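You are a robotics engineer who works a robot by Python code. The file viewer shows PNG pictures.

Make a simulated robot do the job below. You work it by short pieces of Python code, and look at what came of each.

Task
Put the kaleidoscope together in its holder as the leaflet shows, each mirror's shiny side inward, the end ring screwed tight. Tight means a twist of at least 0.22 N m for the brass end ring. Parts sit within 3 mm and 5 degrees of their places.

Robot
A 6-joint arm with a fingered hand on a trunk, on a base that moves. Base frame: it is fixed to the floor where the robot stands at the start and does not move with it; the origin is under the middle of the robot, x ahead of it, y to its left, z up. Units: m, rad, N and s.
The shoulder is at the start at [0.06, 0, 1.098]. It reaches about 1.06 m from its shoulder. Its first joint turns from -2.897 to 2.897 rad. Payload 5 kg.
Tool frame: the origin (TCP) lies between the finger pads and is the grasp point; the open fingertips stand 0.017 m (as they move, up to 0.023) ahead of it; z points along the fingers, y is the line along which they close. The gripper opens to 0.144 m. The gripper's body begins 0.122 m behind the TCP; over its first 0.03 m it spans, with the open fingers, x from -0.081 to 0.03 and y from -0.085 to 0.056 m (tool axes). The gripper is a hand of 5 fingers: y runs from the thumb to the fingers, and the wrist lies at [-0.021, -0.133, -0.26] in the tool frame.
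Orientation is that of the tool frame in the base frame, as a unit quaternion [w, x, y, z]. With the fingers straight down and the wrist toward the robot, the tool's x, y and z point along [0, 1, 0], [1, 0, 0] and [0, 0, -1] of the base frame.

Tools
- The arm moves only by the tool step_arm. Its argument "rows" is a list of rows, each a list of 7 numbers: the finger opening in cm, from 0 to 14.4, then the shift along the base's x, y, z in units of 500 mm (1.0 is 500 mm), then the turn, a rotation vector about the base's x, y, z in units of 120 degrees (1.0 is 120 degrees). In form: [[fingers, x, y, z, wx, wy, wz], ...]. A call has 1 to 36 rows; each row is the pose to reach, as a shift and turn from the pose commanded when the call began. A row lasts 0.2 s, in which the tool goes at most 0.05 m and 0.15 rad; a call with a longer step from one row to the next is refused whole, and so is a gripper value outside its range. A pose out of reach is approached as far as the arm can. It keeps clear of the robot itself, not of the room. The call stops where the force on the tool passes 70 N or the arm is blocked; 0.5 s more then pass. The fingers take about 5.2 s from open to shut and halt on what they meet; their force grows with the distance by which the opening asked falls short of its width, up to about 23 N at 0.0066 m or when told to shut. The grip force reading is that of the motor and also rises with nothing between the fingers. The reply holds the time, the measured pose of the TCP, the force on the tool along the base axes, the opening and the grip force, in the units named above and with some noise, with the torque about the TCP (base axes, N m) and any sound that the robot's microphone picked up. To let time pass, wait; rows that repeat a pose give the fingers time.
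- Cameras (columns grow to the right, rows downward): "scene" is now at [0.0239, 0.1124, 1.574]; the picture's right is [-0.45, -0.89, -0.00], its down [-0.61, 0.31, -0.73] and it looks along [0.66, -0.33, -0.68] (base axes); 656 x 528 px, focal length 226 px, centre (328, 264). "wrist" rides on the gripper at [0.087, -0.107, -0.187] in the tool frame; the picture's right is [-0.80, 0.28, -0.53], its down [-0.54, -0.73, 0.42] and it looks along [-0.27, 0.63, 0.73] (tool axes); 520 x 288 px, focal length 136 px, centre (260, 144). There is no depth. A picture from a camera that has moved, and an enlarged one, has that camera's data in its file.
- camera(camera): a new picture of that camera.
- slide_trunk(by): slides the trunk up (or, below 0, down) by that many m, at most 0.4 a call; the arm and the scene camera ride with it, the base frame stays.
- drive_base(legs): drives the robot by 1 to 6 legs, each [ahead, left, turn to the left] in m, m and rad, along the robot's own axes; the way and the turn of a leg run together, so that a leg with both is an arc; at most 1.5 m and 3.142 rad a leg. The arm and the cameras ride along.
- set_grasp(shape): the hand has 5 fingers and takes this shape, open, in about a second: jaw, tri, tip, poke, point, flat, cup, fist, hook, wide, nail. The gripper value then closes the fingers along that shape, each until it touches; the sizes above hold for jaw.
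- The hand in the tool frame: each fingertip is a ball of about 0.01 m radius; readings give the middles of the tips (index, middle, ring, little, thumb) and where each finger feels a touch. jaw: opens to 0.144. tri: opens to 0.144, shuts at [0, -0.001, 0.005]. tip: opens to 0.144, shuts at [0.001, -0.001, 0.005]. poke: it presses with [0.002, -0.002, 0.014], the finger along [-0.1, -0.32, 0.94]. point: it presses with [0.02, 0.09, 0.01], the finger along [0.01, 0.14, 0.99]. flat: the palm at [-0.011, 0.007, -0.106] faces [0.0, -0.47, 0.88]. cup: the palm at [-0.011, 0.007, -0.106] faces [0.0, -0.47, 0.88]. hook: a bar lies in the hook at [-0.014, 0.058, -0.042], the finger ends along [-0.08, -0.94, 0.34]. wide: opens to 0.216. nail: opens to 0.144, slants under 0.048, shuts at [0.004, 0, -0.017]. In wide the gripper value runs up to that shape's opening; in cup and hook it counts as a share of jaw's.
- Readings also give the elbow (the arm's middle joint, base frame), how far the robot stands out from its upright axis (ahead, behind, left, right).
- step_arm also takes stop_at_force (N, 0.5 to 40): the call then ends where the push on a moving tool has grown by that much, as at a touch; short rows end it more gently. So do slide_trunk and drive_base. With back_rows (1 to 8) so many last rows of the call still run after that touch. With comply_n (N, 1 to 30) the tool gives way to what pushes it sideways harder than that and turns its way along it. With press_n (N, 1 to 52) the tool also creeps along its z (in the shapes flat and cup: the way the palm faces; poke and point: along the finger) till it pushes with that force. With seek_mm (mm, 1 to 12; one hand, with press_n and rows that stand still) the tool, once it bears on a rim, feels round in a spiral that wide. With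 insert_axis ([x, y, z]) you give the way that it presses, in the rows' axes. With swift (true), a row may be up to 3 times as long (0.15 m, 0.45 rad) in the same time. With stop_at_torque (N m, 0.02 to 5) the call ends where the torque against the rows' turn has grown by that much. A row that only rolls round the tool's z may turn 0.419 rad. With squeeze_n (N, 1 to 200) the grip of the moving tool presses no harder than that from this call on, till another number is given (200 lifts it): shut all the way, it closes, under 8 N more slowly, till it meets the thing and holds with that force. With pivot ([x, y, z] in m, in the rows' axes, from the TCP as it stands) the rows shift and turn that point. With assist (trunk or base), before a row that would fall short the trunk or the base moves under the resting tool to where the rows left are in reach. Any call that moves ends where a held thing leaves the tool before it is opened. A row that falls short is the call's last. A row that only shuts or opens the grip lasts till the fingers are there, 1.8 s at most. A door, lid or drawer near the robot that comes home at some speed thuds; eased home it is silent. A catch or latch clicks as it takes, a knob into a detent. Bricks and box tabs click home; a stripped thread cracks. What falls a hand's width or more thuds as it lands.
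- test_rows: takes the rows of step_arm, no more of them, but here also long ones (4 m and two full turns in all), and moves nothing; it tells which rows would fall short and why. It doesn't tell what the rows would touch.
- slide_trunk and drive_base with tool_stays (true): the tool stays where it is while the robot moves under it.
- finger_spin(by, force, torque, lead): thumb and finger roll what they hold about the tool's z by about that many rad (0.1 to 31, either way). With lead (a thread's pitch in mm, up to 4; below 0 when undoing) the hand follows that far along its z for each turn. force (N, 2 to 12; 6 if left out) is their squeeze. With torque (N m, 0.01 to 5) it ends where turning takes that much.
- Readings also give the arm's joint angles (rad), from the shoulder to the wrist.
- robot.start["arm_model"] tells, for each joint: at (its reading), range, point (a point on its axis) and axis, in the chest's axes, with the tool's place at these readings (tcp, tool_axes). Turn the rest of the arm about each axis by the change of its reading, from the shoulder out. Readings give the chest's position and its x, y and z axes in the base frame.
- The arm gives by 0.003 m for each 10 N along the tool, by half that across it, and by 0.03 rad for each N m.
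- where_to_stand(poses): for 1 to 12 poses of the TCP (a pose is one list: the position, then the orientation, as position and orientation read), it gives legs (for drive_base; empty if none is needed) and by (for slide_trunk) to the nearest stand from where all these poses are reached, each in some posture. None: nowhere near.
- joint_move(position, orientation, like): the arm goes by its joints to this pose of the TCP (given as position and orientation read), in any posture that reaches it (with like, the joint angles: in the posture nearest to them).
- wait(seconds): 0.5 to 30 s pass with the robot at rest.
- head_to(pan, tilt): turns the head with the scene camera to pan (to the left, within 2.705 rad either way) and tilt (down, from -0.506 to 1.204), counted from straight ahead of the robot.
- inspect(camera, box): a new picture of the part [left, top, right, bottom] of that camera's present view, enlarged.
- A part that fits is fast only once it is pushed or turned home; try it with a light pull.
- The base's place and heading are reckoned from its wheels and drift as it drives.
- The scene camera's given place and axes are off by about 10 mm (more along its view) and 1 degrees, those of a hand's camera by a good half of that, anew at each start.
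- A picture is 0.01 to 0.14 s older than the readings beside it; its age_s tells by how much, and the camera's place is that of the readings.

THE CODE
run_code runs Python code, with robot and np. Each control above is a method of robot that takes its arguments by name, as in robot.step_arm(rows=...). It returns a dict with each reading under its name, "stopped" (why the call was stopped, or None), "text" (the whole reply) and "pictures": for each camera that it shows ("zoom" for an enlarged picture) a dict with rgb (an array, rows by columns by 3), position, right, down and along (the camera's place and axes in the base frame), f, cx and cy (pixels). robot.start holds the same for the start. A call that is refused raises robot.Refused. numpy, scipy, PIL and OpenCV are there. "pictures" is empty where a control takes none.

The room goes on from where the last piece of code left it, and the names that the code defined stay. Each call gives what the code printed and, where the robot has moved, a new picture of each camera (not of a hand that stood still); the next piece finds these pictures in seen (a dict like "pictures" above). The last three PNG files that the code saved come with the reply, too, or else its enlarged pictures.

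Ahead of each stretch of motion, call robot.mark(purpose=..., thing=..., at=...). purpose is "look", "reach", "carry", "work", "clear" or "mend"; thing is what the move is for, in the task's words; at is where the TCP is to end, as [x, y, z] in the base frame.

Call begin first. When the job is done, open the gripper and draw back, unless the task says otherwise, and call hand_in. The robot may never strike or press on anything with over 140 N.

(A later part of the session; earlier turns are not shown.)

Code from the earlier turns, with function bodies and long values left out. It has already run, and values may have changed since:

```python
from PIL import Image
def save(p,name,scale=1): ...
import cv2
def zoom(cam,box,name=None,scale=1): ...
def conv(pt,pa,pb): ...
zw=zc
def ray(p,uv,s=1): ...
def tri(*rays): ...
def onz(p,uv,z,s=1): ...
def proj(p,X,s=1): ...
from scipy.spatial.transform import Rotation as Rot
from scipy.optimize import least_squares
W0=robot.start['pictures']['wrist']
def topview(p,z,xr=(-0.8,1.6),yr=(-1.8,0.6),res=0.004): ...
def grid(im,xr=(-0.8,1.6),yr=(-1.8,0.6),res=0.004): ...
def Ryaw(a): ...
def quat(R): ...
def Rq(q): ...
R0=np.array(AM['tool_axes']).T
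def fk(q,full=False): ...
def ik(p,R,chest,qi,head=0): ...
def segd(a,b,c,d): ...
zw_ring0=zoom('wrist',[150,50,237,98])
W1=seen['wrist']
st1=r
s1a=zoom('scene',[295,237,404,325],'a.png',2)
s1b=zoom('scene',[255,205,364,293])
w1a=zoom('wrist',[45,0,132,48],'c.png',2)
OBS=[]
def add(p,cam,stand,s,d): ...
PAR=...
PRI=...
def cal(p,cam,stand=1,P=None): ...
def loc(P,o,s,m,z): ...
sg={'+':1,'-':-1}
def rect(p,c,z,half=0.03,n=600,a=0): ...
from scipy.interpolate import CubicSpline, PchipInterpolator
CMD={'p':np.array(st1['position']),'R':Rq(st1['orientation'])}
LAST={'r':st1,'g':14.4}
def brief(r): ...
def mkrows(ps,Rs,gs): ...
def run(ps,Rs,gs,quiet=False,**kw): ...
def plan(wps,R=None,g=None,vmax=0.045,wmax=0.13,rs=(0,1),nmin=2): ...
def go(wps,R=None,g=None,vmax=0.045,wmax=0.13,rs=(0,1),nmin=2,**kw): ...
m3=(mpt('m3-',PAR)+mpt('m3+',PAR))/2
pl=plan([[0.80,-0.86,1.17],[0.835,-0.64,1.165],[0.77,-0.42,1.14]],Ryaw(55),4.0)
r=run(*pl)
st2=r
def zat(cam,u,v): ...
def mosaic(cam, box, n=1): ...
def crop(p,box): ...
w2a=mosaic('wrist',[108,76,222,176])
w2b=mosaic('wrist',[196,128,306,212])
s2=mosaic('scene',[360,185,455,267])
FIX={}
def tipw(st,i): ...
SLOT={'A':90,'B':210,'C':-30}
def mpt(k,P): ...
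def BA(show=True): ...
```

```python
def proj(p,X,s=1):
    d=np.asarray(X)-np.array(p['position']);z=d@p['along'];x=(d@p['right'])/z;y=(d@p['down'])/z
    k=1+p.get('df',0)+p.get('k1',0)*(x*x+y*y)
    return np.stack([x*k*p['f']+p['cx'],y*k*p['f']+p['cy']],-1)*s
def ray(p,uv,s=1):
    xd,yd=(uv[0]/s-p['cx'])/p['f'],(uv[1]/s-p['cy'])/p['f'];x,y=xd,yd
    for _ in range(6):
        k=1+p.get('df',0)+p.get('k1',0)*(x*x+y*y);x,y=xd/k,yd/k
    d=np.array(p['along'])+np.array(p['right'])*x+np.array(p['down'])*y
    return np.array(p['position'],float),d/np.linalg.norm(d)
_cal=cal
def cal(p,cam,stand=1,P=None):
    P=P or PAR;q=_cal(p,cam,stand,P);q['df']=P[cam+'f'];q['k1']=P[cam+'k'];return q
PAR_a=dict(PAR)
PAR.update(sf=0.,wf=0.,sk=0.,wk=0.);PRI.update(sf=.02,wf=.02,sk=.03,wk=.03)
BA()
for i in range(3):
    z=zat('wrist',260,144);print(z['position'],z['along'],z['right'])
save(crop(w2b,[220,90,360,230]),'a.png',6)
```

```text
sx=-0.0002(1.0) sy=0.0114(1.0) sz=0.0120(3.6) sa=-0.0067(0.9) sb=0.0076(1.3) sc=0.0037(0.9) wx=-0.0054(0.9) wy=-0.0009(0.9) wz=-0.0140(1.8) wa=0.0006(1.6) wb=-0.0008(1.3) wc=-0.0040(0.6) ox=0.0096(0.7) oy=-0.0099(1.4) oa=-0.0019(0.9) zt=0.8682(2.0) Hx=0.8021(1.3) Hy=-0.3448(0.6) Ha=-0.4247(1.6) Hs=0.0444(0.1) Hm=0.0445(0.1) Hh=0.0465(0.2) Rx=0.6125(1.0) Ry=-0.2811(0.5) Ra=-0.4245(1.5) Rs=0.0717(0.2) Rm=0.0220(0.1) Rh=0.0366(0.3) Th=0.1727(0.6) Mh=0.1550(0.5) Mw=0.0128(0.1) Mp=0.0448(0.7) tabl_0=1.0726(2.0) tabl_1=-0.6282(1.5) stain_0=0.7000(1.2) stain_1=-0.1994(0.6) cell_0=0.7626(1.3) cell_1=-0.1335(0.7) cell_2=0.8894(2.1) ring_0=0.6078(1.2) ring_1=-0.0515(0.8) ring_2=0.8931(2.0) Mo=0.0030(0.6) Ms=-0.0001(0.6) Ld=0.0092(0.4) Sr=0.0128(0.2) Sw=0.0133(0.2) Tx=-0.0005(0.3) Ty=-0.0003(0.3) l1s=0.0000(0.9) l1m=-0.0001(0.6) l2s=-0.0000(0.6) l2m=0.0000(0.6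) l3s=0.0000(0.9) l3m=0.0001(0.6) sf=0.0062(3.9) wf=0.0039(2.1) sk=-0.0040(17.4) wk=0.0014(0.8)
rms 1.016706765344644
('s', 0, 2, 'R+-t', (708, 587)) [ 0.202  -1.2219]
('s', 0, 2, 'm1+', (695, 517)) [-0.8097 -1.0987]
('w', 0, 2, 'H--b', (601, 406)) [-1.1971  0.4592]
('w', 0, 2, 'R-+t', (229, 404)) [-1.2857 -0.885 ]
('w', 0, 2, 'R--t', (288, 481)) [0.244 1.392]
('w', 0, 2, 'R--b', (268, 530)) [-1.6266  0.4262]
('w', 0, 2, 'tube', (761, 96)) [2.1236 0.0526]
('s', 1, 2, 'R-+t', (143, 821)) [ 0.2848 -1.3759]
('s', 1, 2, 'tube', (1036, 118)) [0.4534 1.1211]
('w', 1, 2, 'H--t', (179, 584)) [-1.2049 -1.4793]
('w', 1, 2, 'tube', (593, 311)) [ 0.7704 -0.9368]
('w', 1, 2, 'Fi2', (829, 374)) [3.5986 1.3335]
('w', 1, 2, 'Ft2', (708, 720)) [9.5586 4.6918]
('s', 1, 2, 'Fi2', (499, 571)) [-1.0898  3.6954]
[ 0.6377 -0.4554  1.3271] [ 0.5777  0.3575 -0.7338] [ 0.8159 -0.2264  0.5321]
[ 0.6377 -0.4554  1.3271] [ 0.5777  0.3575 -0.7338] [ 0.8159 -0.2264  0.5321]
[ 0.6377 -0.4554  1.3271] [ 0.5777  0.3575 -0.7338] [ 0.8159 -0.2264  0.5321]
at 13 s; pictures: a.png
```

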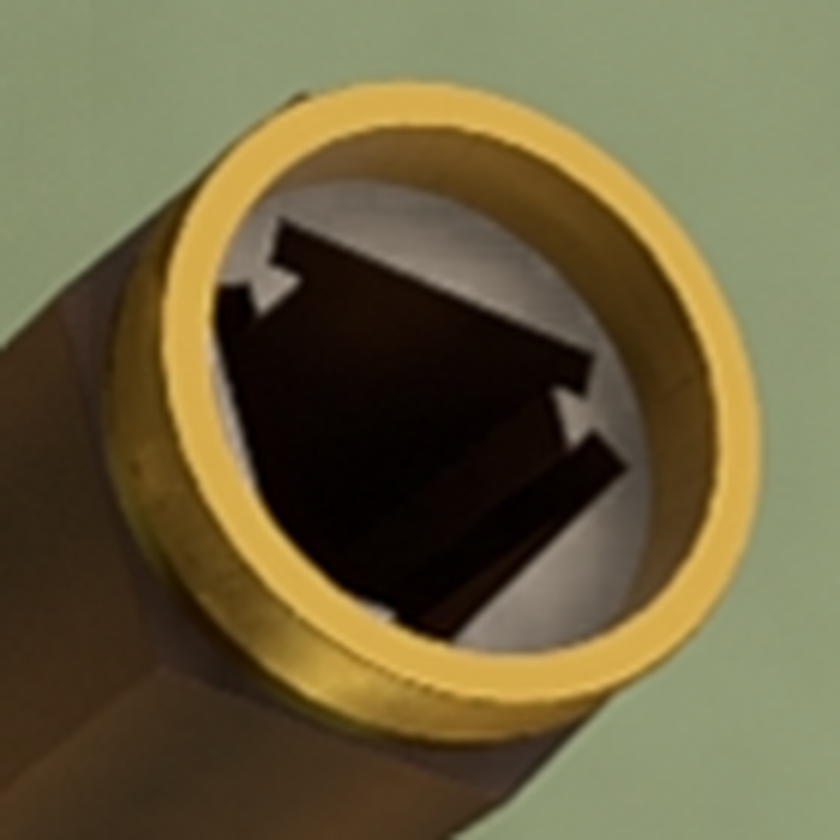

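```python
import io,contextlib
PRI.update(sf=1e-4,wf=1e-4,sk=1e-4,wk=1e-4);PAR.update(sf=0.,wf=0.,sk=0.,wk=0.)
with contextlib.redirect_stdout(io.StringIO()): BA()
def mtop(i): return (mpt('m%d-'%i,PAR)+mpt('m%d+'%i,PAR))/2
YA=np.degrees(PAR['Ra'])+90;m3=mtop(3);print(m3,YA)
r=go([m3+[0.03,-0.035,0.075],m3+[0,0,0.022]],Ryaw(YA),2.4,vmax=0.035,rs=(0,0.8));st3=r
def around(cam,X,w,h):
    p=robot.camera(camera=cam)['pictures'][cam];u,v=proj(cal(p,cam[0]),X)
    return mosaic(cam,[int(u-w/2),int(v-h/2),int(u-w/2)+w,int(v-h/2)+h])
w3=mosaic('wrist',[170,130,330,262]);save(w3,'a.png',1.5)
s3=around('scene',m3,100,80);save(s3,'b.png',2)
```

```text
[ 0.6549 -0.2965  1.0226] 65.59934652631472
t 14.5 stop None p [0.6539, -0.2944, 1.0441] F [0.3, -0.3, 0.0] T [0.03, 0.0, 0.04] gap 0.0253 gf 0.0
orientation: [0.001, 0.21, 0.978, -0.003]
fingertips: [[0.0005, 0.0218, 0.0059], [-0.0136, -0.0056, -0.0668], [-0.0357, -0.01, -0.0786], [-0.051, -0.0118, -0.0884], [0.0002, -0.0226, 0.0043]]
joint angles: [-0.572, -0.188, 0.0, 2.218, 0.236, 0.614, -0.77]
joints allow a turn about the tool's z of: [0.0, -1.745]
chest position: [0.3156, -0.6989, 1.0982]
at 14 s; pictures: scene, wrist, a.png, b.png
```

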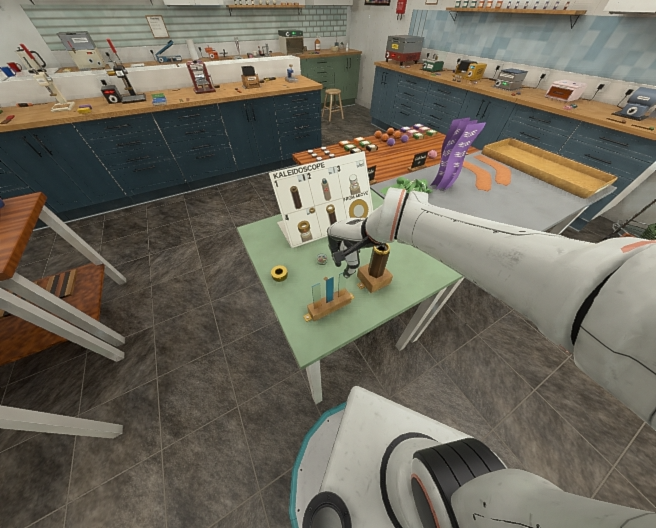

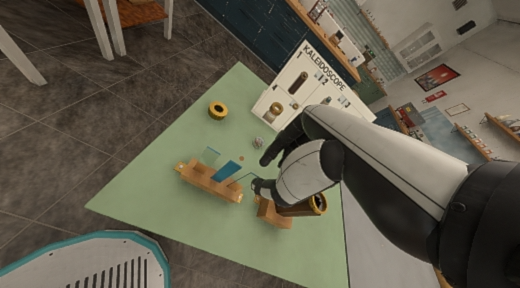

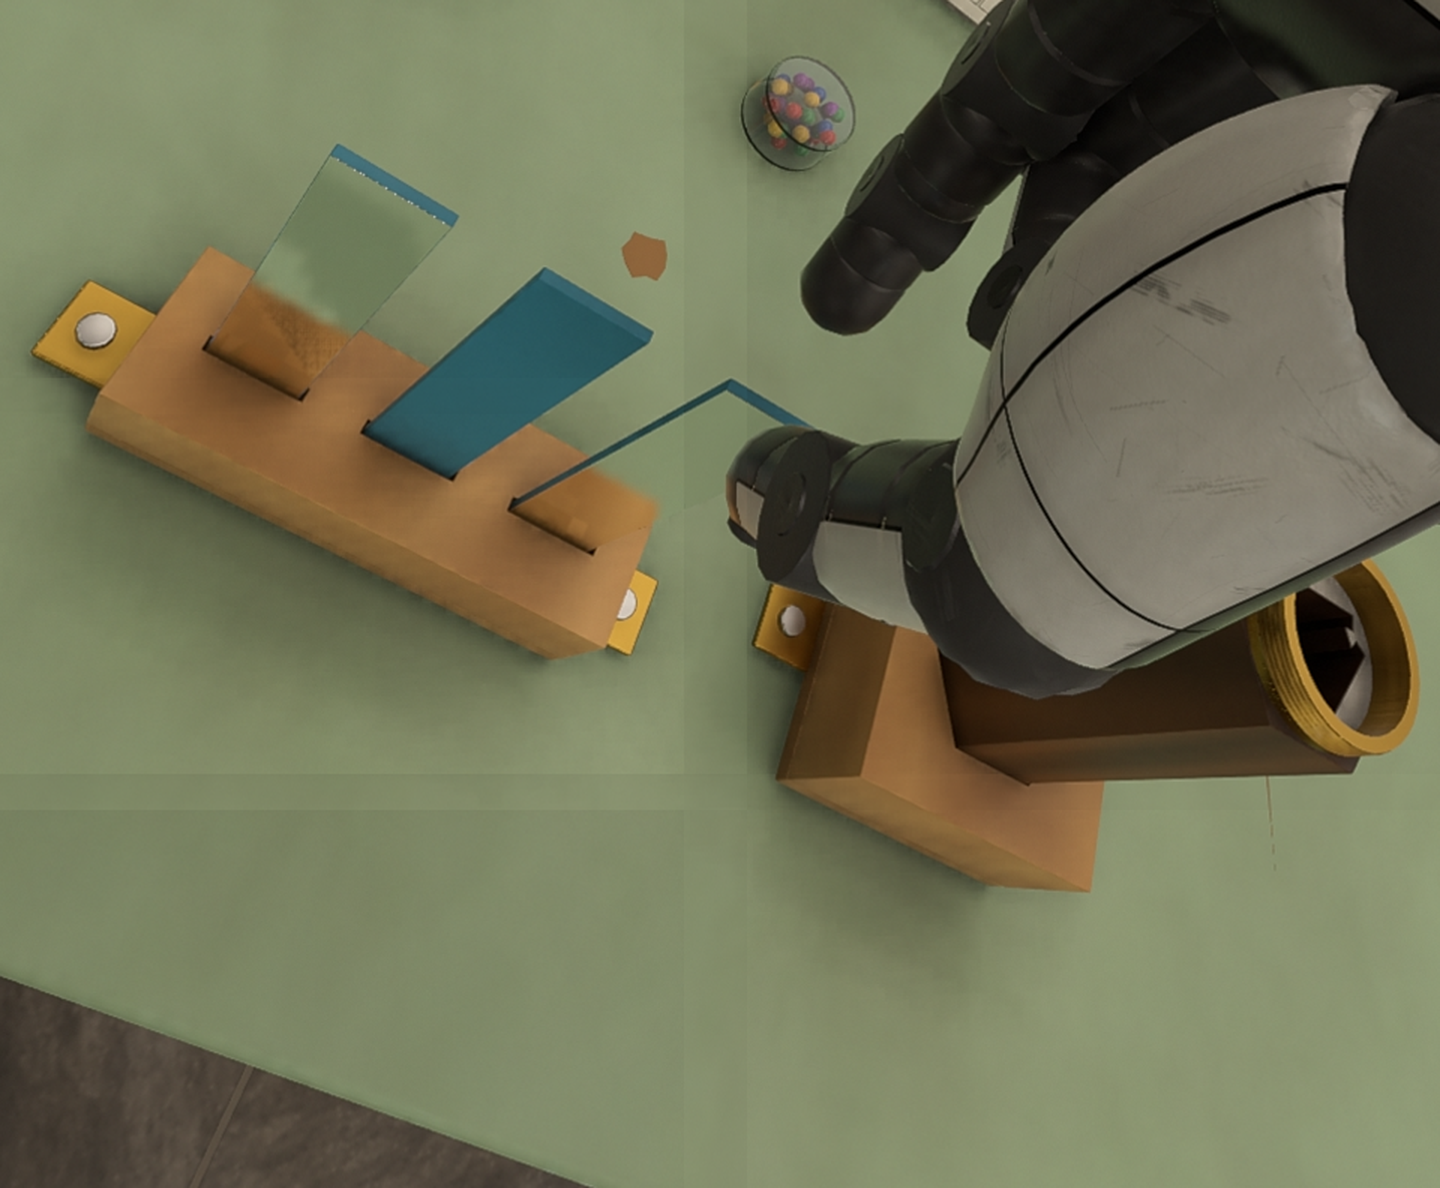

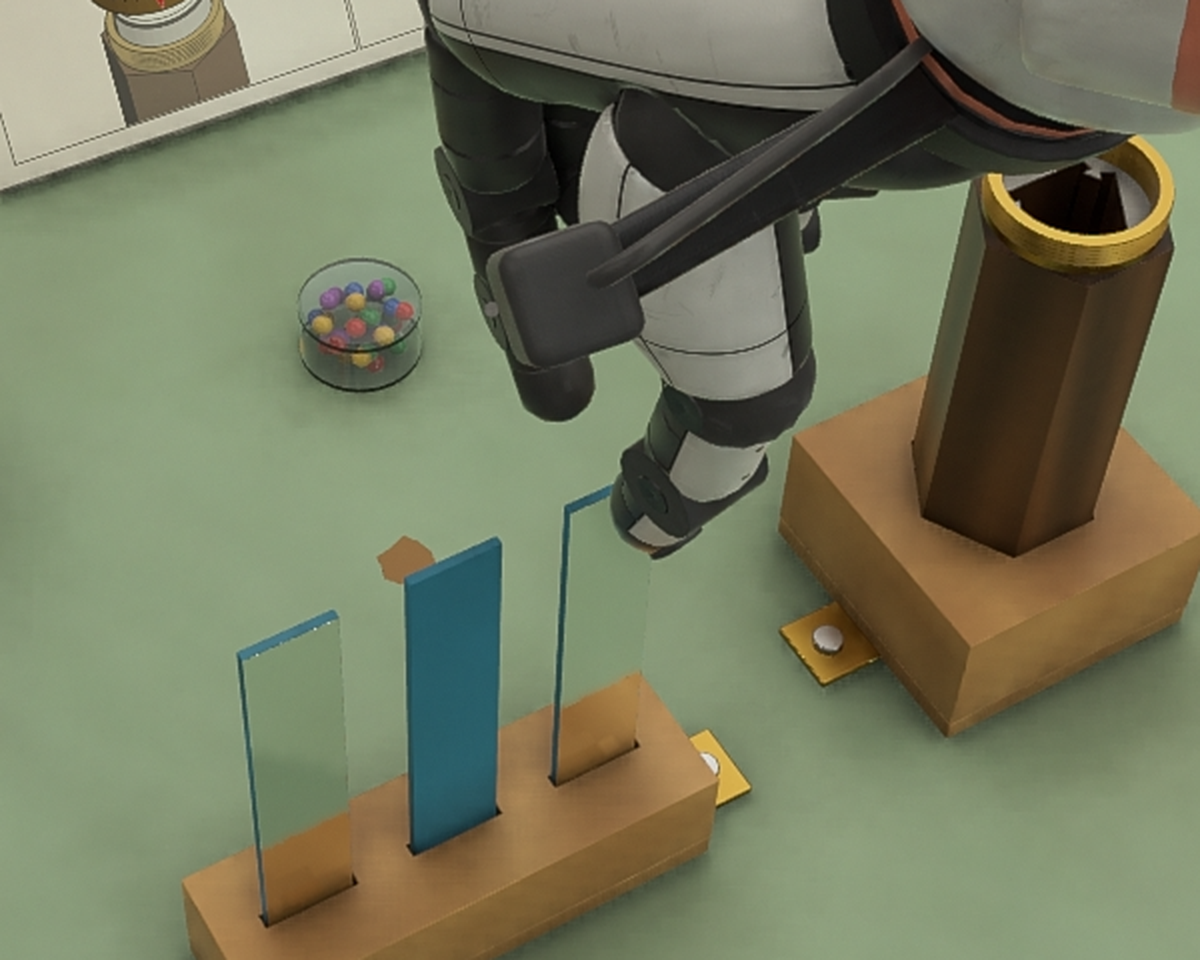

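```python
d3={'R-+t':(209,246),'R--t':(99,394),'R--b':(85,431),'R+-t':(606,647),'R+-b':(549,660),'H--t':(860,777),'H--b':(776,779),'H+-t':(1091,891),'H+-b':(990,887),'stain':(645,256),
'm1-':(334,149),'m1+':(457,221),'m2-':(542,273),'m2+':(651,338),'m3-':(728,384),'cell':(810,103.5),'cellb':(786,122)}
for k,uv in d3.items(): print(k,proj(cal(w3,'w'),mpt(k,PAR))-np.array(uv)/1.5,end='; ')
add(w3,'w',1,1.5,d3)
FIX['Fi3']=tipw(st3,0);add(w3,'w',1,1.5,{'Fi3':(843,292)});add(s3,'s',1,2,{'Fi3':(556,384)})
BA()
print(mtop(3), CMD['p'])
print(w3['position'],seen['wrist']['position'],s3['position'],s2['position'],s1a['position'],s3['along'],s2['along'],s1a['along'])
for st,w in((st2,w2a),(st3,w3)): print(Rq(st['orientation']).T@(w['position']-st['position']))
```

```text
R-+t [10.7038 -3.8534]; R--t [12.4448 -7.0538]; R--b [10.7054 -7.5122]; R+-t [ 5.2811 -3.909 ]; R+-b [ 8.6451 -3.7986]; H--t [ 6.4174 -2.8392]; H--b [ 5.4743 -1.5107]; H+-t [4.6877 0.1799]; H+-b [ 5.5505 -1.3324]; stain [ 7.4488 -1.6915]; m1- [11.4181 -6.541 ]; m1+ [ 8.9853 -6.0804]; m2- [ 8.859  -6.8282]; m2+ [ 8.0677 -6.3711]; m3- [ 8.2069 -5.9645]; cell [ 8.4883 -0.7924]; cellb [6.2118 1.3355]; sx=0.0049(0.9) sy=0.0079(0.9) sz=0.0262(1.2) sa=-0.0145(0.8) sb=0.0066(1.1) sc=0.0027(0.8) wx=-0.0010(0.6) wy=0.0010(0.8) wz=0.0048(1.3) wa=-0.0082(0.7) wb=-0.0032(0.6) wc=-0.0034(0.6) ox=0.0099(0.7) oy=0.0042(1.0) oa=-0.0010(0.9) zt=0.8470(1.5) Hx=0.8172(0.9) Hy=-0.3428(0.6) Ha=-0.4261(1.5) Hs=0.0452(0.1) Hm=0.0452(0.1) Hh=0.0474(0.2) Rx=0.6242(0.8) Ry=-0.2782(0.5) Ra=-0.4229(1.4) Rs=0.0729(0.1) Rm=0.0224(0.1) Rh=0.0386(0.3) Th=0.1758(0.5) Mh=0.1587(0.3) Mw=0.0130(0.1) Mp=0.0455(0.7) tabl_0=1.0881(1.5) tabl_1=-0.6278(1.1) stain_0=0.7132(0.9) stain_1=-0.1949(0.6) cell_0=0.7767(1.0) cell_1=-0.1278(0.7) cell_2=0.8679(1.5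) ring_0=0.6201(0.9) ring_1=-0.0448(0.7) ring_2=0.8724(1.5) Mo=0.0041(0.6) Ms=0.0004(0.6) Ld=0.0091(0.4) Sr=0.0131(0.2) Sw=0.0135(0.2) Tx=-0.0001(0.3) Ty=0.0006(0.3) l1s=-0.0000(0.9) l1m=0.0001(0.6) l2s=0.0000(0.6) l2m=-0.0000(0.6) l3s=-0.0000(0.9) l3m=-0.0000(0.6) sf=-0.0000(0.1) wf=0.0000(0.1) sk=-0.0000(0.1) wk=0.0000(0.1)
rms 1.8581828987218296
('s', 0, 2, 'R+-t', (708, 587)) [ 0.3091 -2.0782]
('s', 0, 2, 'R++t', (588, 589)) [ 0.5664 -1.1155]
('s', 0, 2, 'R-+b', (623, 947)) [-0.4967  1.1067]
('s', 0, 2, 'm1-', (703, 568)) [-2.0149  0.9674]
('s', 0, 2, 'm1+', (695, 517)) [-2.8217 -0.4821]
('s', 0, 2, 'm2-', (686, 475)) [-1.6546  1.1362]
('s', 0, 2, 'm2+', (678, 428)) [-2.1099 -0.3279]
('s', 0, 2, 'm3+', (662, 347)) [-1.4259 -0.9666]
('s', 0, 2, 'cell', (118, 627)) [-0.3455  1.2773]
('w', 0, 2, 'H--t', (638, 353)) [1.2294 0.8331]
('w', 0, 2, 'H+-t', (733, 320)) [ 2.1572 -0.3345]
('w', 0, 2, 'R-+t', (229, 404)) [-0.839   0.9757]
('w', 0, 2, 'R--t', (288, 481)) [1.0558 3.5779]
('w', 0, 2, 'R+-t', (521, 399)) [1.5563 1.0058]
('w', 0, 2, 'R--b', (268, 530)) [-1.1131  3.2241]
('w', 0, 2, 'tube', (761, 96)) [ 3.2027 -0.7327]
('s', 1, 2, 'H--t', (931, 584)) [-0.4645  1.3271]
('s', 1, 2, 'H+-t', (1173, 464)) [0.8293 1.0955]
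('s', 1, 2, 'R-+t', (143, 821)) [ 0.5388 -1.5151]
('s', 1, 2, 'tube', (1036, 118)) [0.7032 1.6203]
('s', 1, 2, 'm2+', (458, 480)) [ 0.0199 -1.2734]
('w', 1, 2, 'H++t', (700, 156)) [-0.5961 -1.5761]
('w', 1, 2, 'H--b', (342, 454)) [ 2.0612 -0.1763]
('w', 1, 2, 'H+-b', (815, 535)) [ 2.0062 -0.5245]
('w', 0, 1, 'ring', (143, 144)) [-0.232   2.9524]
('w', 1, 2, 'R--t', (136, 861)) [-1.2737  2.6452]
('w', 1, 2, 'R++t', (965, 937)) [-1.5002  0.0627]
('w', 1, 2, 'R--b', (176, 928)) [-0.9889  2.9642]
('w', 1, 2, 'stain', (985, 692)) [-1.2345 -0.6141]
('w', 1, 2, 'cell', (1203, 493)) [-0.593  -1.0907]
('w', 1, 2, 'cellb', (1189, 526)) [-1.2383 -0.3472]
('w', 1, 2, 'm1-', (190, 474)) [-1.2693  1.8633]
('w', 1, 2, 'm1+', (377, 546)) [-1.3732  2.0591]
('w', 1, 2, 'm2-', (507, 598)) [-0.9536  1.6341]
('w', 1, 2, 'm2+', (672, 662)) [-0.8914  1.624 ]
('w', 1, 2, 'm3-', (788, 708)) [-0.8471  1.1606]
('w', 1, 2, 'H--t', (179, 584)) [-1.9631 -1.3437]
('w', 1, 2, 'H+-b', (428, 715)) [ 0.907  -1.3526]
('w', 1, 2, 'Fi2', (829, 374)) [-6.7517 -5.7335]
('w', 1, 2, 'Ft2', (708, 720)) [-7.6873 12.4337]
('s', 1, 2, 'Fi2', (499, 571)) [-2.2508 -1.8064]
('s', 1, 2, 'Ft2', (646, 755)) [ 0.9485 -4.0099]
('w', 1, 1.5, 'R-+t', (209, 246)) [2.8198 0.2785]
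('w', 1, 1.5, 'R--t', (99, 394)) [ 4.0039 -1.5712]
('w', 1, 1.5, 'R--b', (85, 431)) [ 3.2483 -2.2844]
('w', 1, 1.5, 'R+-b', (549, 660)) [ 2.5827 -0.9953]
('w', 1, 1.5, 'H+-t', (1091, 891)) [-1.7022  1.8512]
('w', 1, 1.5, 'stain', (645, 256)) [ 2.1467 -0.0268]
('w', 1, 1.5, 'm1-', (334, 149)) [ 2.1619 -0.2301]
('w', 1, 1.5, 'cell', (810, 103.5)) [3.3524 0.2169]
('w', 1, 1.5, 'cellb', (786, 122)) [1.6563 1.9163]
('w', 1, 1.5, 'Fi3', (843, 292)) [ -5.1408 -10.7438]
('s', 1, 2, 'Fi3', (556, 384)) [-8.0376 -0.3809]
[ 0.6677 -0.2933  1.0056] [ 0.6549 -0.2965  1.0446]
[ 0.5304 -0.3577  1.2305] [ 0.5304 -0.3577  1.2305] [ 0.2905 -0.5082  1.5642] [ 0.2908 -0.5087  1.5643] [ 0.2905 -0.5108  1.5645] [ 0.5277  0.3947 -0.7522] [ 0.5276  0.3949 -0.7521] [ 0.5278  0.3959 -0.7515]
[ 0.0868 -0.1062 -0.1855]
[ 0.086  -0.1094 -0.1861]
at 14 s; pictures: none, as the robot has not moved
```

```python
rr=robot.camera(camera='wrist');print({k:v for k,v in rr.items() if k!='pictures'})
def camR(p):
    R=np.stack([p['right'],p['down'],p['along']],1);u,_,vt=np.linalg.svd(R);return u@vt
Rt=Rq(robot.start['orientation']);print(Rt.T@(W0['position']-robot.start['position']),Rq(st1['orientation']).T@(W1['position']-st1['position']))
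MR=R0.T@camR(W0);MR=Rot.from_matrix(np.array([Rt.T@camR(W0),Rq(st1['orientation']).T@camR(W1)])).mean().as_matrix();MP=Rt.T@(W0['position']-robot.start['position'])
def handpose(p):
    R=camR(p)@MR.T;return np.array(p['position'])-R@MP,R
for st,w in((st2,w2b),(st3,w3)):
    p,R=handpose(w);print(p,st['position'],Rot.from_matrix(R@Rq(st['orientation']).T).as_rotvec())
ims=[]
for p,(u,v) in ((w2b,(829/2,374/2)),(w3,(843/1.5,292/1.5)),(s2,(499/2,571/2)),(s3,(556/2,384/2))):
    c=crop(p,[int(u)-45,int(v)-45,int(u)+45,int(v)+45]);im=cv2.resize((255*(c['rgb']/255.)**0.6).astype(np.uint8),None,fx=6,fy=6,interpolation=cv2.INTER_CUBIC);ims.append(im);print(int(u)-45,int(v)-45)
Image.fromarray(np.vstack([np.hstack(ims[:2]),np.hstack(ims[2:])])).save('a.png')
```

```text
{'stopped': None, 'text': 'taken', 'taken': ''}
[ 0.0884 -0.1065 -0.1873] [ 0.0889 -0.1076 -0.1865]
[ 0.7708 -0.4192  1.1394] [0.7694, -0.4191, 1.1412] [ 0.0009 -0.0001  0.0023]
[ 0.6544 -0.2977  1.0427] [0.6539, -0.2944, 1.0441] [0.0015 0.0021 0.0002]
369 142
517 149
204 240
233 147
at 14 s; pictures: a.png
```

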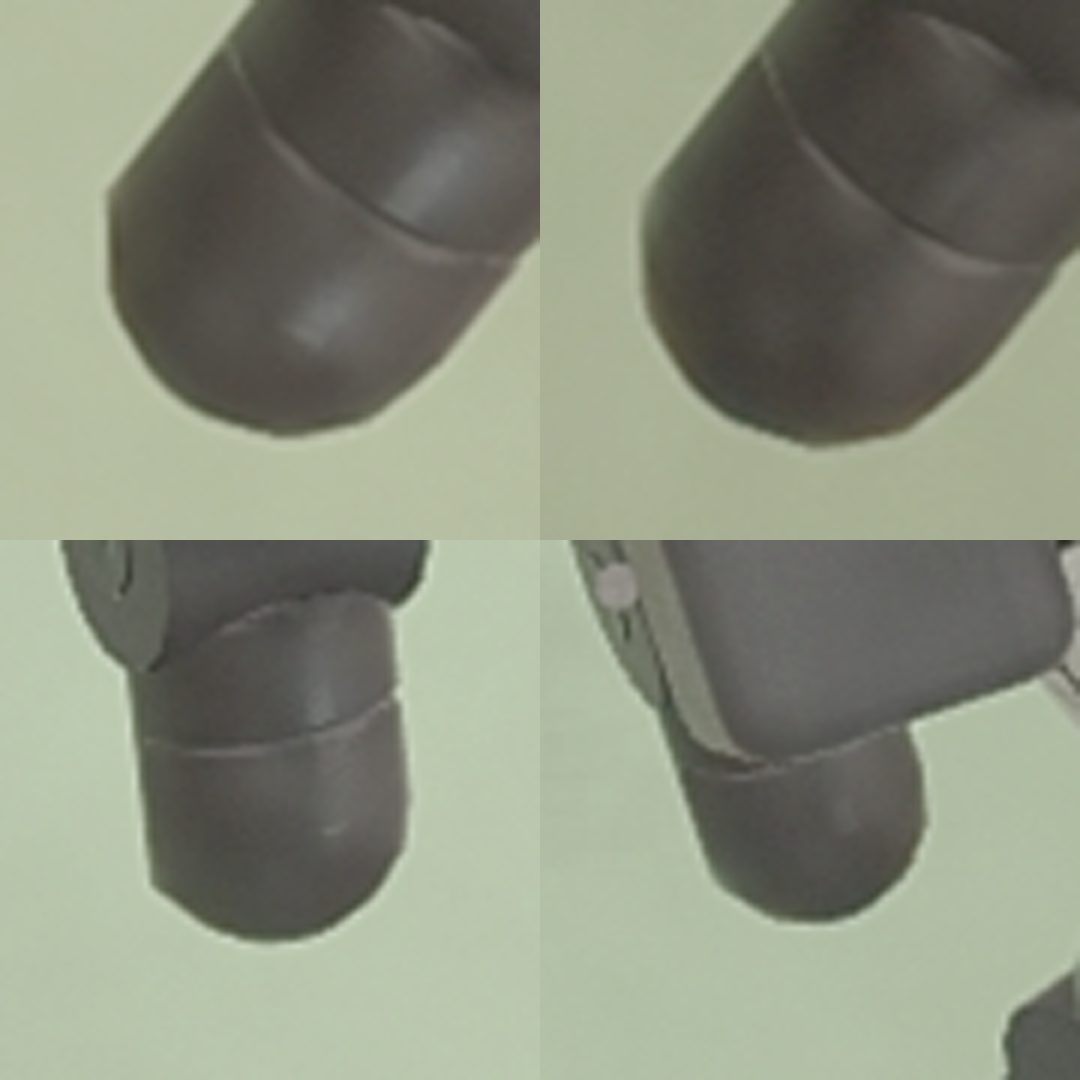

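```python
r=robot.wait(seconds=0.5);brief(r);st3b=r
w3b=mosaic('wrist',[170,130,330,262]);s3b=around('scene',m3,100,80)
print(w3b['position'],w3['position'],Rot.from_matrix(camR(w3b)@camR(w3).T).as_rotvec())
print(Rq(r['orientation']).T@(w3b['position']-r['position']), s3b['position'],s3b['along'])
def shift(a,b,box):
    l,t,r_,b_=box;A=cv2.cvtColor(a['rgb'][t:b_,l:r_],cv2.COLOR_RGB2GRAY).astype(np.float32)
    dx=int(round(b['cx']-a['cx']));dy=int(round(b['cy']-a['cy']))
    B=cv2.cvtColor(b['rgb'][t+dy:b_+dy,l+dx:r_+dx],cv2.COLOR_RGB2GRAY).astype(np.float32)
    return np.array(cv2.phaseCorrelate(A,B,cv2.createHanningWindow(A.shape[::-1],cv2.CV_32F))[0])
print(shift(w3,w3b,[10,150,170,310]),shift(w3,w3b,[500,460,760,620]),shift(w3,w3b,[640,150,800,310]))
print(shift(s3,s3b,[100,300,260,440]),shift(s3,s3b,[240,90,400,230]))
```

```text
t 15.0 stop None p [0.6542, -0.2946, 1.0445] F [0.2, -0.1, 0.7] T [0.01, 0.0, 0.0] gap 0.0255 gf 0.0
orientation: [0.0, 0.21, 0.978, -0.002]
mean force: [-0.09, -0.14, 0.14]
fingertips: [[0.0022, 0.0218, 0.0063], [-0.0136, -0.0056, -0.0668], [-0.0357, -0.01, -0.0786], [-0.051, -0.0118, -0.0884], [0.0002, -0.0226, 0.0043]]
joint angles: [-0.569, -0.19, 0.0, 2.22, 0.244, 0.614, -0.777]
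chest position: [0.3156, -0.699, 1.0982]
[ 0.5316 -0.3573  1.2317] [ 0.5304 -0.3577  1.2305] [0.0017 0.0009 0.0004]
[ 0.0859 -0.1082 -0.1869] [ 0.2905 -0.5083  1.5642] [ 0.5277  0.3947 -0.7521]
[3.8452 1.3726] [0.9967 4.3274] [-0.0019  0.0329]
[-0.29   -0.0975] [1.7251 0.4904]
at 15 s; pictures: scene, wrist, 065_zoom.png, 066_zoom.png, 068_zoom.png
```

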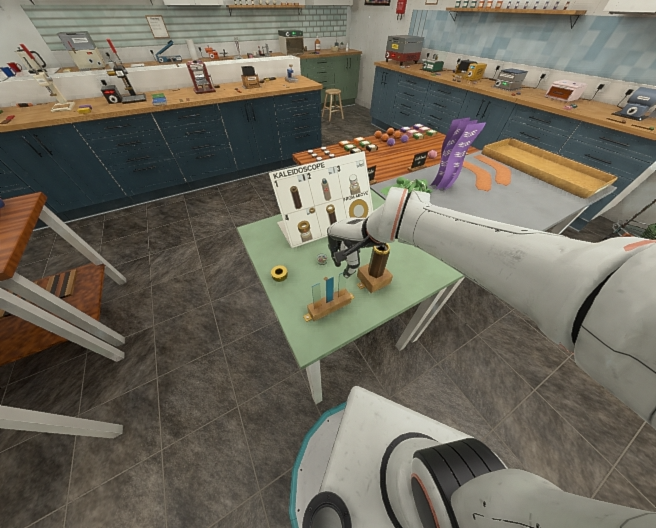

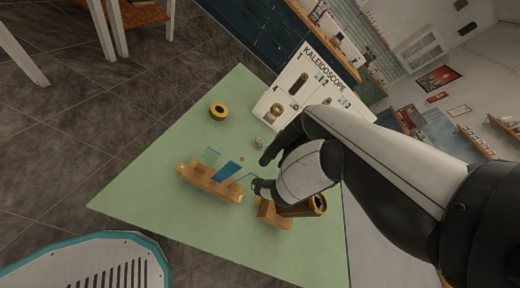

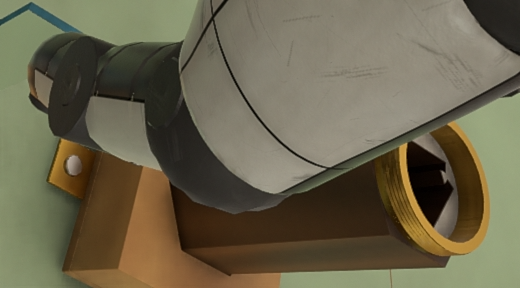

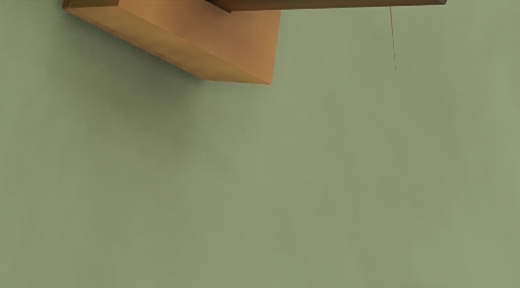

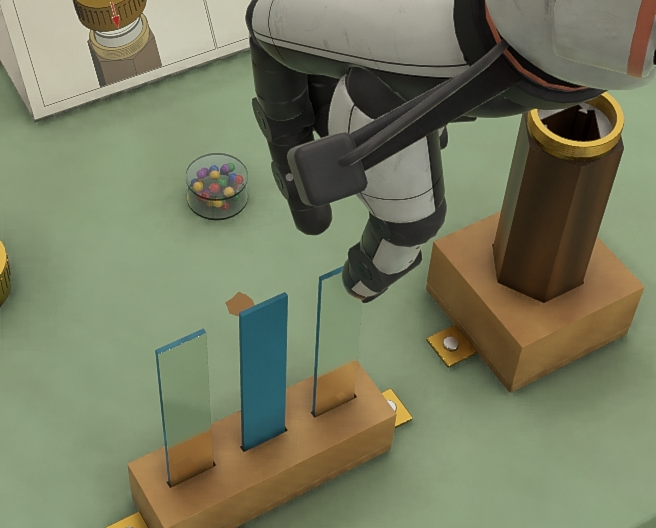

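```python
def track(a,b,uv,h=14,srch=16,guess=(0,0)):
    u,v=int(round(uv[0])),int(round(uv[1]));dx=int(round(b['cx']-a['cx']+guess[0]));dy=int(round(b['cy']-a['cy']+guess[1]))
    T=a['rgb'][v-h:v+h,u-h:u+h].astype(np.float32);I=b['rgb'][v+dy-h-srch:v+dy+h+srch,u+dx-h-srch:u+dx+h+srch].astype(np.float32)
    m=cv2.matchTemplate(I,T,cv2.TM_CCOEFF_NORMED);j,i=np.unravel_index(m[1:-1,1:-1].argmax(),m[1:-1,1:-1].shape);i+=1;j+=1
    sx=.5*(m[j,i-1]-m[j,i+1])/(m[j,i-1]-2*m[j,i]+m[j,i+1]);sy=.5*(m[j-1,i]-m[j+1,i])/(m[j-1,i]-2*m[j,i]+m[j+1,i])
    return np.array(uv)+[dx+i-srch+sx,dy+j-srch+sy],m[j,i]
OBS[:]=[o for o in OBS if o[4][0]!='F']
for k,uv in d3.items():
    p,c=track(w3,w3b,np.array(uv)/1.5)
    if c>0.9: add(w3b,'w',1,1,{k:tuple(p)})
for p,v in ((zw,'w0'),(zw_ring0,'w0'),(w1a,'w1'),(w2a,'w2'),(w2b,'w2'),(w3,'w3'),(w3b,'w4')): p['view']=v
def addview(v,st,sr):
    for c in 'xyz': PAR[v+c]=0.;PRI[v+c]=st
    for c in 'abc': PAR[v+c]=0.;PRI[v+c]=sr
for v,st,sr in(('w0',.0008,.0015),('w1',.0008,.0015),('w2',.0015,.003),('w3',.003,.006),('w4',.0008,.0015)): addview(v,st,sr)
for k in('sf','wf','sk','wk'): PAR.pop(k);PRI.pop(k)
def pert(p,P):
    v=p.get('view')
    if v is None or v+'x' not in P: return p
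    R=Rot.from_rotvec([P[v+c] for c in 'abc']).as_matrix()@camR(p);q=dict(p)
    q.update(position=np.array(p['position'])+[P[v+c] for c in 'xyz'],right=R[:,0],down=R[:,1],along=R[:,2]);return q
def cal(p,cam,stand=1,P=None):
    P=P or PAR;return _cal(pert(p,P),cam,stand,P)
MP=np.array([0.0872,-0.1072,-0.1869])
FT={'Fi2':(w2b,[0.0009,0.0306,0.0055]),'Fi3':(w3,[0.0012,0.0218,0.0061])}
for k in FT:
    for c in 'xyz': PAR[k+c]=0.;PRI[k+c]=0.0012
_mpt=mpt
def mpt(k,P):
    if k in FT:
        p,R=handpose(pert(FT[k][0],P));return p+R@(np.array(FT[k][1])+[P[k+c] for c in 'xyz'])
    return _mpt(k,P)
add(w2b,'w',1,1,{'Fi2':(369+290/6,142+252/6)});add(w3,'w',1,1,{'Fi3':(517+(828-540)/6,149+260/6)})
add(s2,'s',1,1,{'Fi2':(204+275/6,240+(810-540)/6)});add(s3,'s',1,1,{'Fi3':(233+(810-540)/6,147+(810-540)/6)})
def BA(show=True):
    ks=list(PAR);sig=np.array([1. if o[4][0]=='F' else 0.5 for o in OBS])
    def f(x):
        P=dict(zip(ks,x));res=[];cache={}
        for (p,cam,st,s,k,uv),sgm in zip(OBS,sig):
            if id(p) not in cache: cache[id(p)]=cal(p,cam,st,P)
            res+=list((proj(cache[id(p)],mpt(k,P))-np.array(uv)/s)/sgm)
        return np.array(res+[P[k]/v for k,v in PRI.items()])
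    s=least_squares(f,[PAR[k] for k in ks],x_scale=0.01,max_nfev=12)
    PAR.update(zip(ks,map(float,s.x)));sd=np.sqrt(np.diag(np.linalg.pinv(s.jac.T@s.jac)))
    print(' '.join('%s=%.4f(%.1f)'%(k,PAR[k],d*1000) for k,d in zip(ks,sd)))
    e=s.fun[:2*len(OBS)].reshape(-1,2)*sig[:,None];print('rms',np.sqrt((e**2).mean()))
    for o,ee in zip(OBS,e):
        if np.linalg.norm(ee)>1.2: print(o[1:],ee)
BA();print(mtop(3))
```

```text
sx=0.0008(1.2) sy=0.0120(1.1) sz=0.0227(1.9) sa=-0.0087(0.7) sb=0.0078(1.7) sc=0.0013(1.7) wx=-0.0061(0.8) wy=0.0003(0.9) wz=-0.0050(2.0) wa=-0.0009(1.5) wb=0.0021(1.2) wc=-0.0055(1.7) ox=0.0091(1.5) oy=-0.0057(2.2) oa=-0.0002(0.9) zt=0.8595(2.3) Hx=0.8075(1.7) Hy=-0.3435(1.2) Ha=-0.4223(2.3) Hs=0.0447(0.1) Hm=0.0447(0.1) Hh=0.0469(0.2) Rx=0.6166(1.5) Ry=-0.2799(1.2) Ra=-0.4211(2.3) Rs=0.0719(0.2) Rm=0.0222(0.1) Rh=0.0375(0.2) Th=0.1737(0.6) Mh=0.1562(0.5) Mw=0.0129(0.0) Mp=0.0449(0.7) tabl_0=1.0808(2.4) tabl_1=-0.6285(1.6) stain_0=0.7045(1.6) stain_1=-0.1977(1.4) cell_0=0.7674(1.8) cell_1=-0.1309(1.6) cell_2=0.8796(2.3) ring_0=0.6115(1.7) ring_1=-0.0493(1.7) ring_2=0.8844(2.3) Mo=0.0032(0.6) Ms=-0.0003(0.6) Ld=0.0094(0.3) Sr=0.0130(0.2) Sw=0.0134(0.2) Tx=-0.0008(0.3) Ty=0.0001(0.3) l1s=0.0000(0.9) l1m=0.0000(0.6) l2s=-0.0000(0.6) l2m=-0.0000(0.6) l3s=0.0000(0.9) l3m=0.0000(0.6) w0x=-0.0008(0.6) w0y=-0.0003(0.7) w0z=0.0005(0.6) w0a=0.0001(1.1) w0b=0.0014(1.1) w0c=-0.0002(1.1) w1x=0.0003(0.8) w1y=0.0004(0.8) w1z=0.0001(0.7) w1a=0.0007(1.1) w1b=-0.0009(1.3) w1c=0.0006(1.2) w2x=-0.0004(0.7) w2y=-0.0001(0.6) w2z=0.0003(0.6) w2a=-0.0006(1.1) w2b=0.0002(1.2) w2c=0.0018(1.1) w3x=0.0004(0.7) w3y=0.0026(0.7) w3z=-0.0004(0.6) w3a=-0.0025(1.2) w3b=-0.0037(1.1) w3c=-0.0075(1.1) w4x=-0.0000(0.7) w4y=0.0005(0.7) w4z=-0.0006(0.6) w4a=0.0004(1.1) w4b=-0.0007(1.0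) w4c=-0.0002(1.0) Fi2x=0.0001(0.9) Fi2y=-0.0003(0.9) Fi2z=-0.0002(1.0) Fi3x=0.0001(0.9) Fi3y=0.0006(0.9) Fi3z=-0.0003(1.1)
rms 0.5818853830942415
('s', 0, 2, 'R+-t', (708, 587)) [ 0.2683 -1.4282]
('s', 0, 2, 'tube', (577, 80)) [0.3451 1.2189]
('s', 0, 2, 'm1+', (695, 517)) [-0.8965 -0.8127]
('s', 0, 2, 'cell', (118, 627)) [-0.761   1.3339]
('w', 0, 2, 'H--b', (601, 406)) [-1.432   0.3507]
('w', 0, 2, 'R-+t', (229, 404)) [-0.8717 -1.3232]
('w', 0, 2, 'R--t', (288, 481)) [0.7911 1.126 ]
('w', 0, 2, 'R--b', (268, 530)) [-1.3755  0.5022]
('w', 0, 2, 'tube', (761, 96)) [1.7912 0.0123]
('s', 1, 2, 'R-+t', (143, 821)) [ 0.3229 -1.6913]
('w', 1, 2, 'H--t', (179, 584)) [-1.103  -1.2125]
('w', 1, 1.5, 'R+-t', (606, 647)) [-1.1921  0.2562]
('w', 1, 1.5, 'R+-b', (549, 660)) [1.5002 0.0197]
('w', 1, 1, 'R+-t', (np.float64(405.11904291808605), np.float64(434.1402033915122))) [-1.419  -0.1313]
('w', 1, 1, 'R+-b', (np.float64(366.7392618358135), np.float64(442.35388255119324))) [1.9253 0.3039]
('w', 1, 1, 'cellb', (np.float64(526.4334781765938), np.float64(85.06865998109181))) [-0.6937  1.2522]
[ 0.6586 -0.2953  1.0156]
at 15 s; pictures: none, as the robot has not moved
```

```python
print(handpose(w3b)[0],CMD['p'])
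YA=np.degrees(PAR['Ra'])+90;m3=mtop(3)
RA=Ryaw(YA);gp=m3+[0,0,-0.003]-RA@[0.001,-0.0005,0]
ps,Rs,gs=plan([gp],RA,1.3,vmax=0.012)
r=run(ps+ps[-1:],Rs+Rs[-1:],gs+gs[-1:])
w5=mosaic('wrist',[170,130,330,262]);save(crop(w5,[0,50,720,600]),'a.png',2)
s5=around('scene',m3,100,80);save(s5,'b.png',2)
print(handpose(w5)[0],CMD['p'])
```

```text
[ 0.6546 -0.2959  1.0443] [ 0.6549 -0.2965  1.0446]
t 16.5 stop None p [0.6592, -0.2935, 1.0121] F [0.8, 0.0, 0.2] T [-0.01, -0.01, 0.02] gap 0.0123 gf 0.1
orientation: [0.0, 0.21, 0.978, -0.002]
fingertips: [[0.0019, 0.0167, 0.0057], [-0.0136, -0.0058, -0.0669], [-0.0356, -0.0104, -0.0788], [-0.051, -0.0118, -0.0884], [0.0008, -0.0178, 0.0044]]
joint angles: [-0.562, -0.138, 0.0, 2.257, 0.344, 0.524, -0.845]
joints allow a turn about the tool's z of: [0.0, -1.745]
chest position: [0.3157, -0.699, 1.0982]
[ 0.6579 -0.2952  1.0126] [ 0.6598 -0.2952  1.0126]
at 16 s; pictures: scene, wrist, a.png, b.png
```

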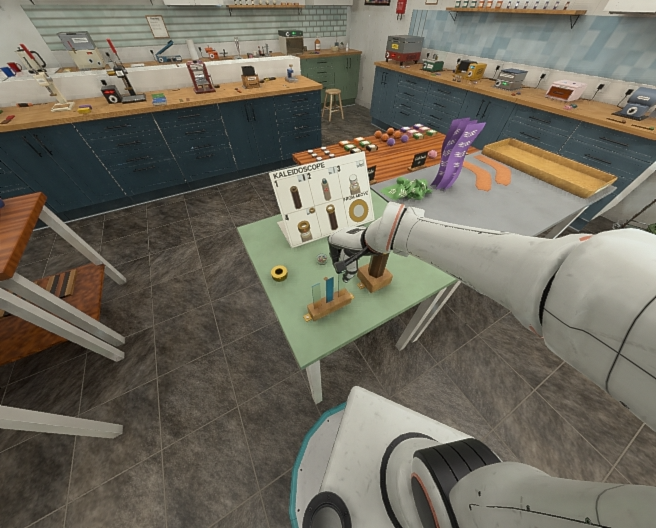

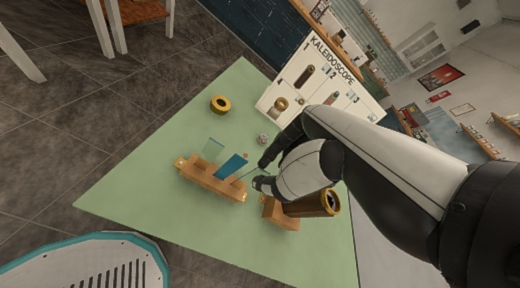

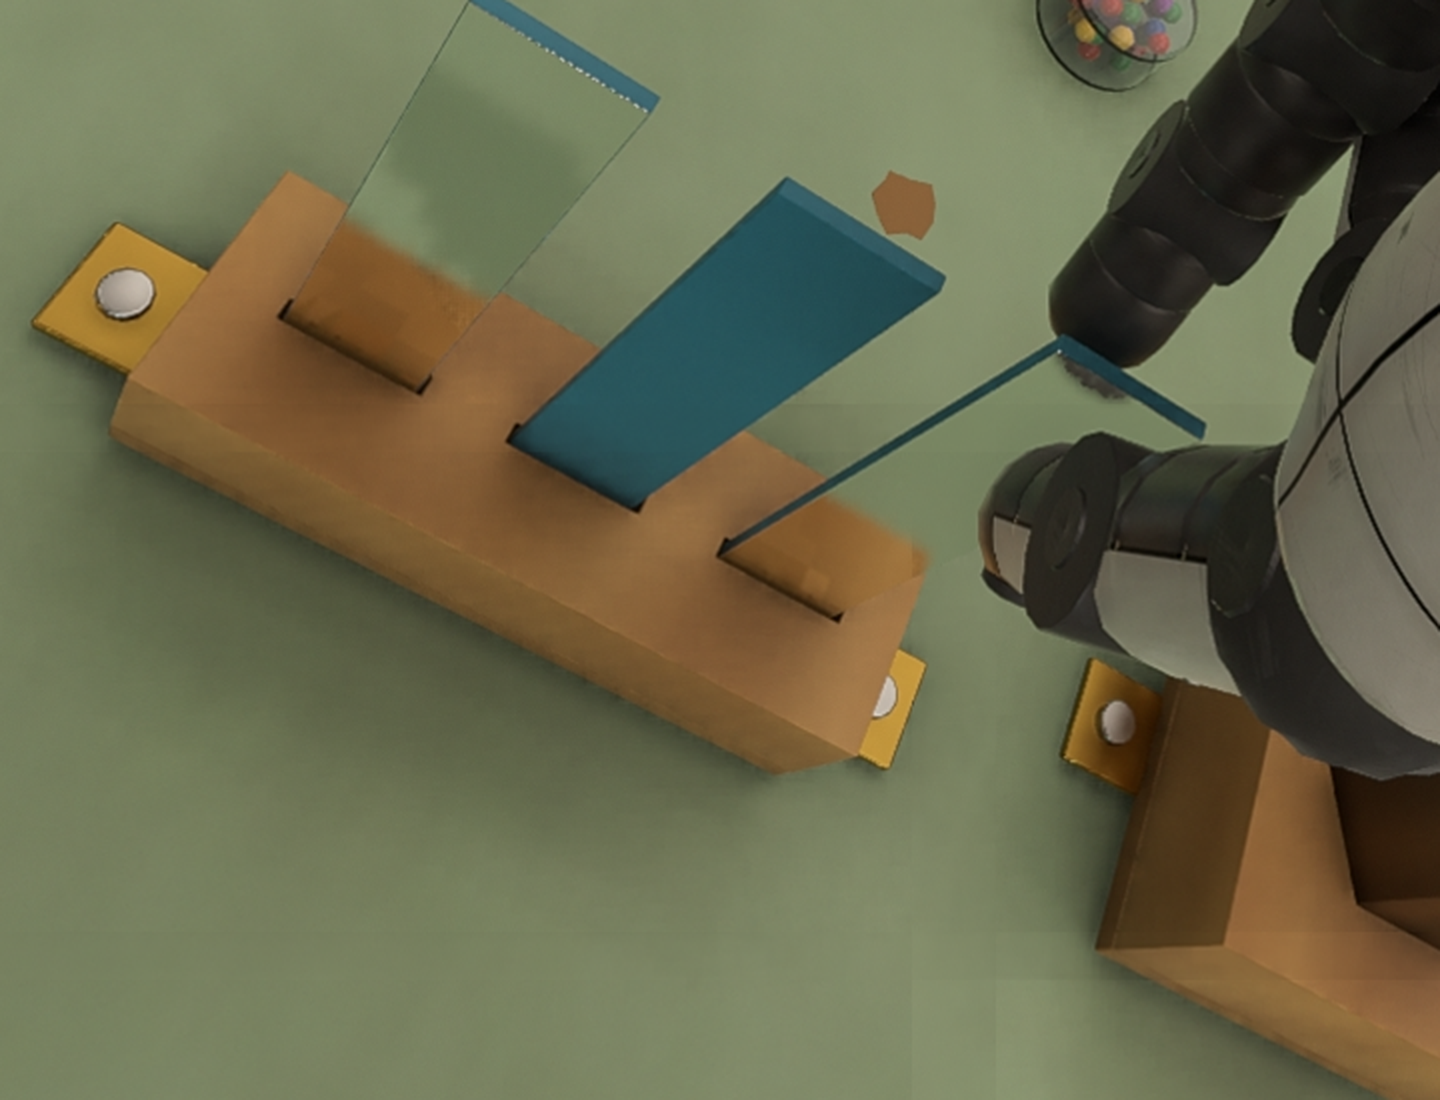

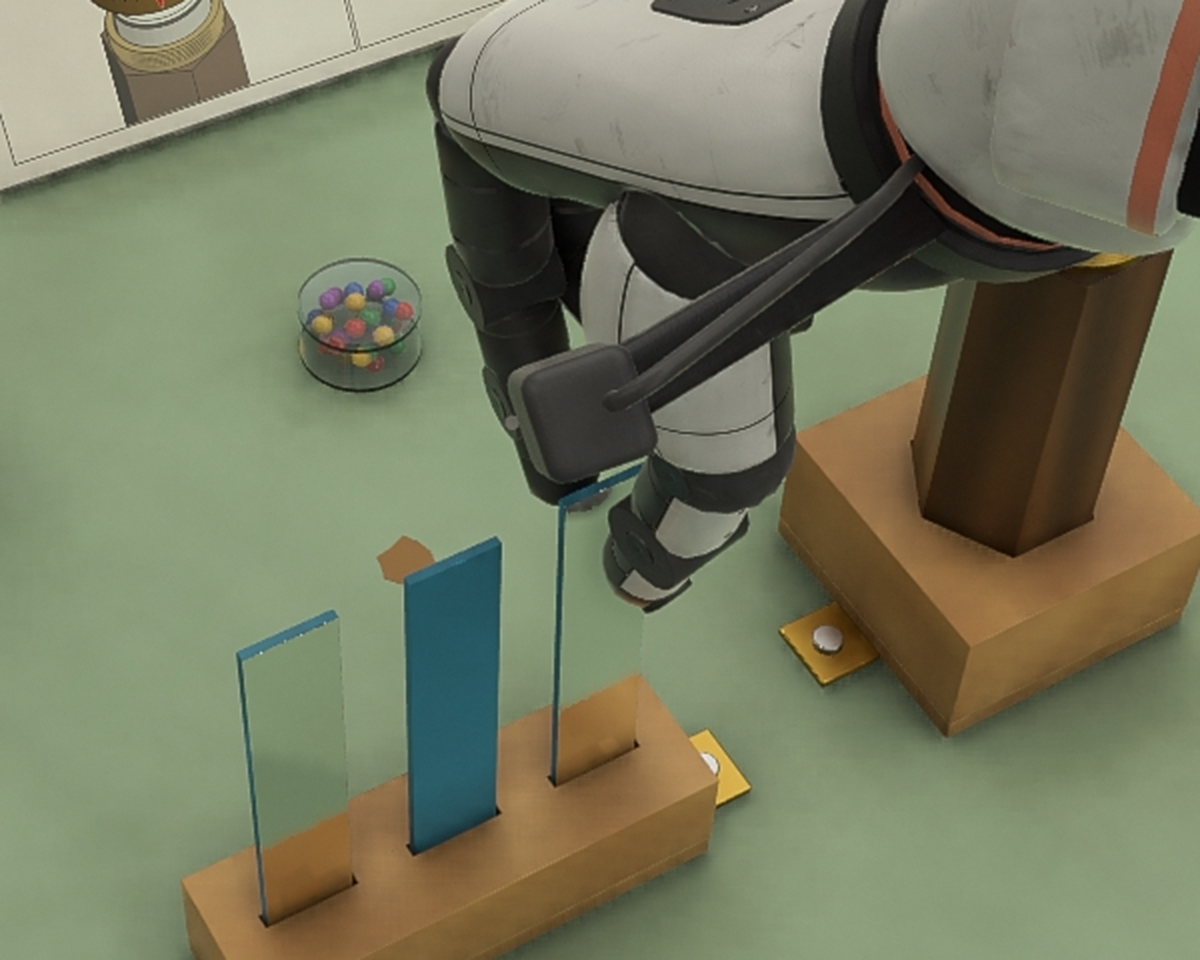

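```python
print(r['text'])
def refine_view(p,cam,d,s=1,off=(0,0),st=.002,sr=.004):
    c=cal(p,cam)
    def mk(x):
        R=Rot.from_rotvec(x[3:]).as_matrix()@camR(c);q=dict(c);q.update(position=c['position']+x[:3],right=R[:,0],down=R[:,1],along=R[:,2]);return q
    f=lambda x:np.r_[np.concatenate([(proj(mk(x),mpt(k,PAR))-np.array(uv)/s-off)/.6 for k,uv in d.items()]),x[:3]/st,x[3:]/sr]
    so=least_squares(f,np.zeros(6),x_scale=.001);print('view fix',so.x,'rms',so.fun[:-6].std()*.6);return mk(so.x)
def truehand(c):
    R=camR(c)@Rot.from_rotvec([PAR['wa'],PAR['wb'],PAR['wc']]).as_matrix().T
    o=c['position']-R@[PAR['wx'],PAR['wy'],PAR['wz']];Rh=R@MR.T;return o-Rh@MP,Rh
c5=refine_view(w5,'w',{'R-+t':(289,170),'R--t':(129,375),'R--b':(108,438),'H--t':(1224,945),'H--b':(1095,950),'stain':(904,206),'m1+':(655,105),'m2-':(782,184),'m2+':(943,285)},2,(0,50))
hp,hR=truehand(c5);print(hp)
for z in (m3[2],m3[2]+0.003):
    a=onz(c5,(1062/2,343/2+50),z);b=onz(c5,(1204/2,431/2+50),z);print((a+b)/2,np.linalg.norm(a-b),hR.T@((a+b)/2-hp))
```

```text
time_s: 16.5
position: [0.6592, -0.2935, 1.0121]
orientation: [0.0, 0.21, 0.978, -0.002]
force: [0.8, 0.0, 0.2]
torque: [-0.01, -0.01, 0.02]
finger_gap: 0.0123
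grip_force: 0.1
shape: tip
fingertips: [[0.0019, 0.0167, 0.0057], [-0.0136, -0.0058, -0.0669], [-0.0356, -0.0104, -0.0788], [-0.051, -0.0118, -0.0884], [0.0008, -0.0178, 0.0044]]
joint angles: [-0.562, -0.138, 0.0, 2.257, 0.344, 0.524, -0.845]
elbow: [0.366, -0.6895, 1.4535]
joints allow a turn about the tool's z of: [0.0, -1.745]
trunk travel left (down, up): [-0.507, 0.083]
robot x, y, heading: [0.3126, -0.6977, 0.24]
stands out: [0.521, 0.319, 0.372, 0.319]
chest position: [0.3157, -0.699, 1.0982]
chest axes: [[0.9705, 0.2411, -0.0003], [-0.2411, 0.9705, -0.001], [0.0001, 0.001, 1.0]]
head pan, tilt: [0.4, 0.85]
view fix [ 0.0014  0.0004 -0.0013  0.0009 -0.0013  0.0003] rms 0.5550894658365338
[ 0.6596 -0.2946  1.0115]
[ 0.6596 -0.2933  1.0156] 0.025463013627216032 [ 0.0005  0.0012 -0.0042]
[ 0.6575 -0.2944  1.0186] 0.02504684221819518 [ 0.002  -0.0006 -0.0071]
at 16 s; pictures: none, as the robot has not moved
```

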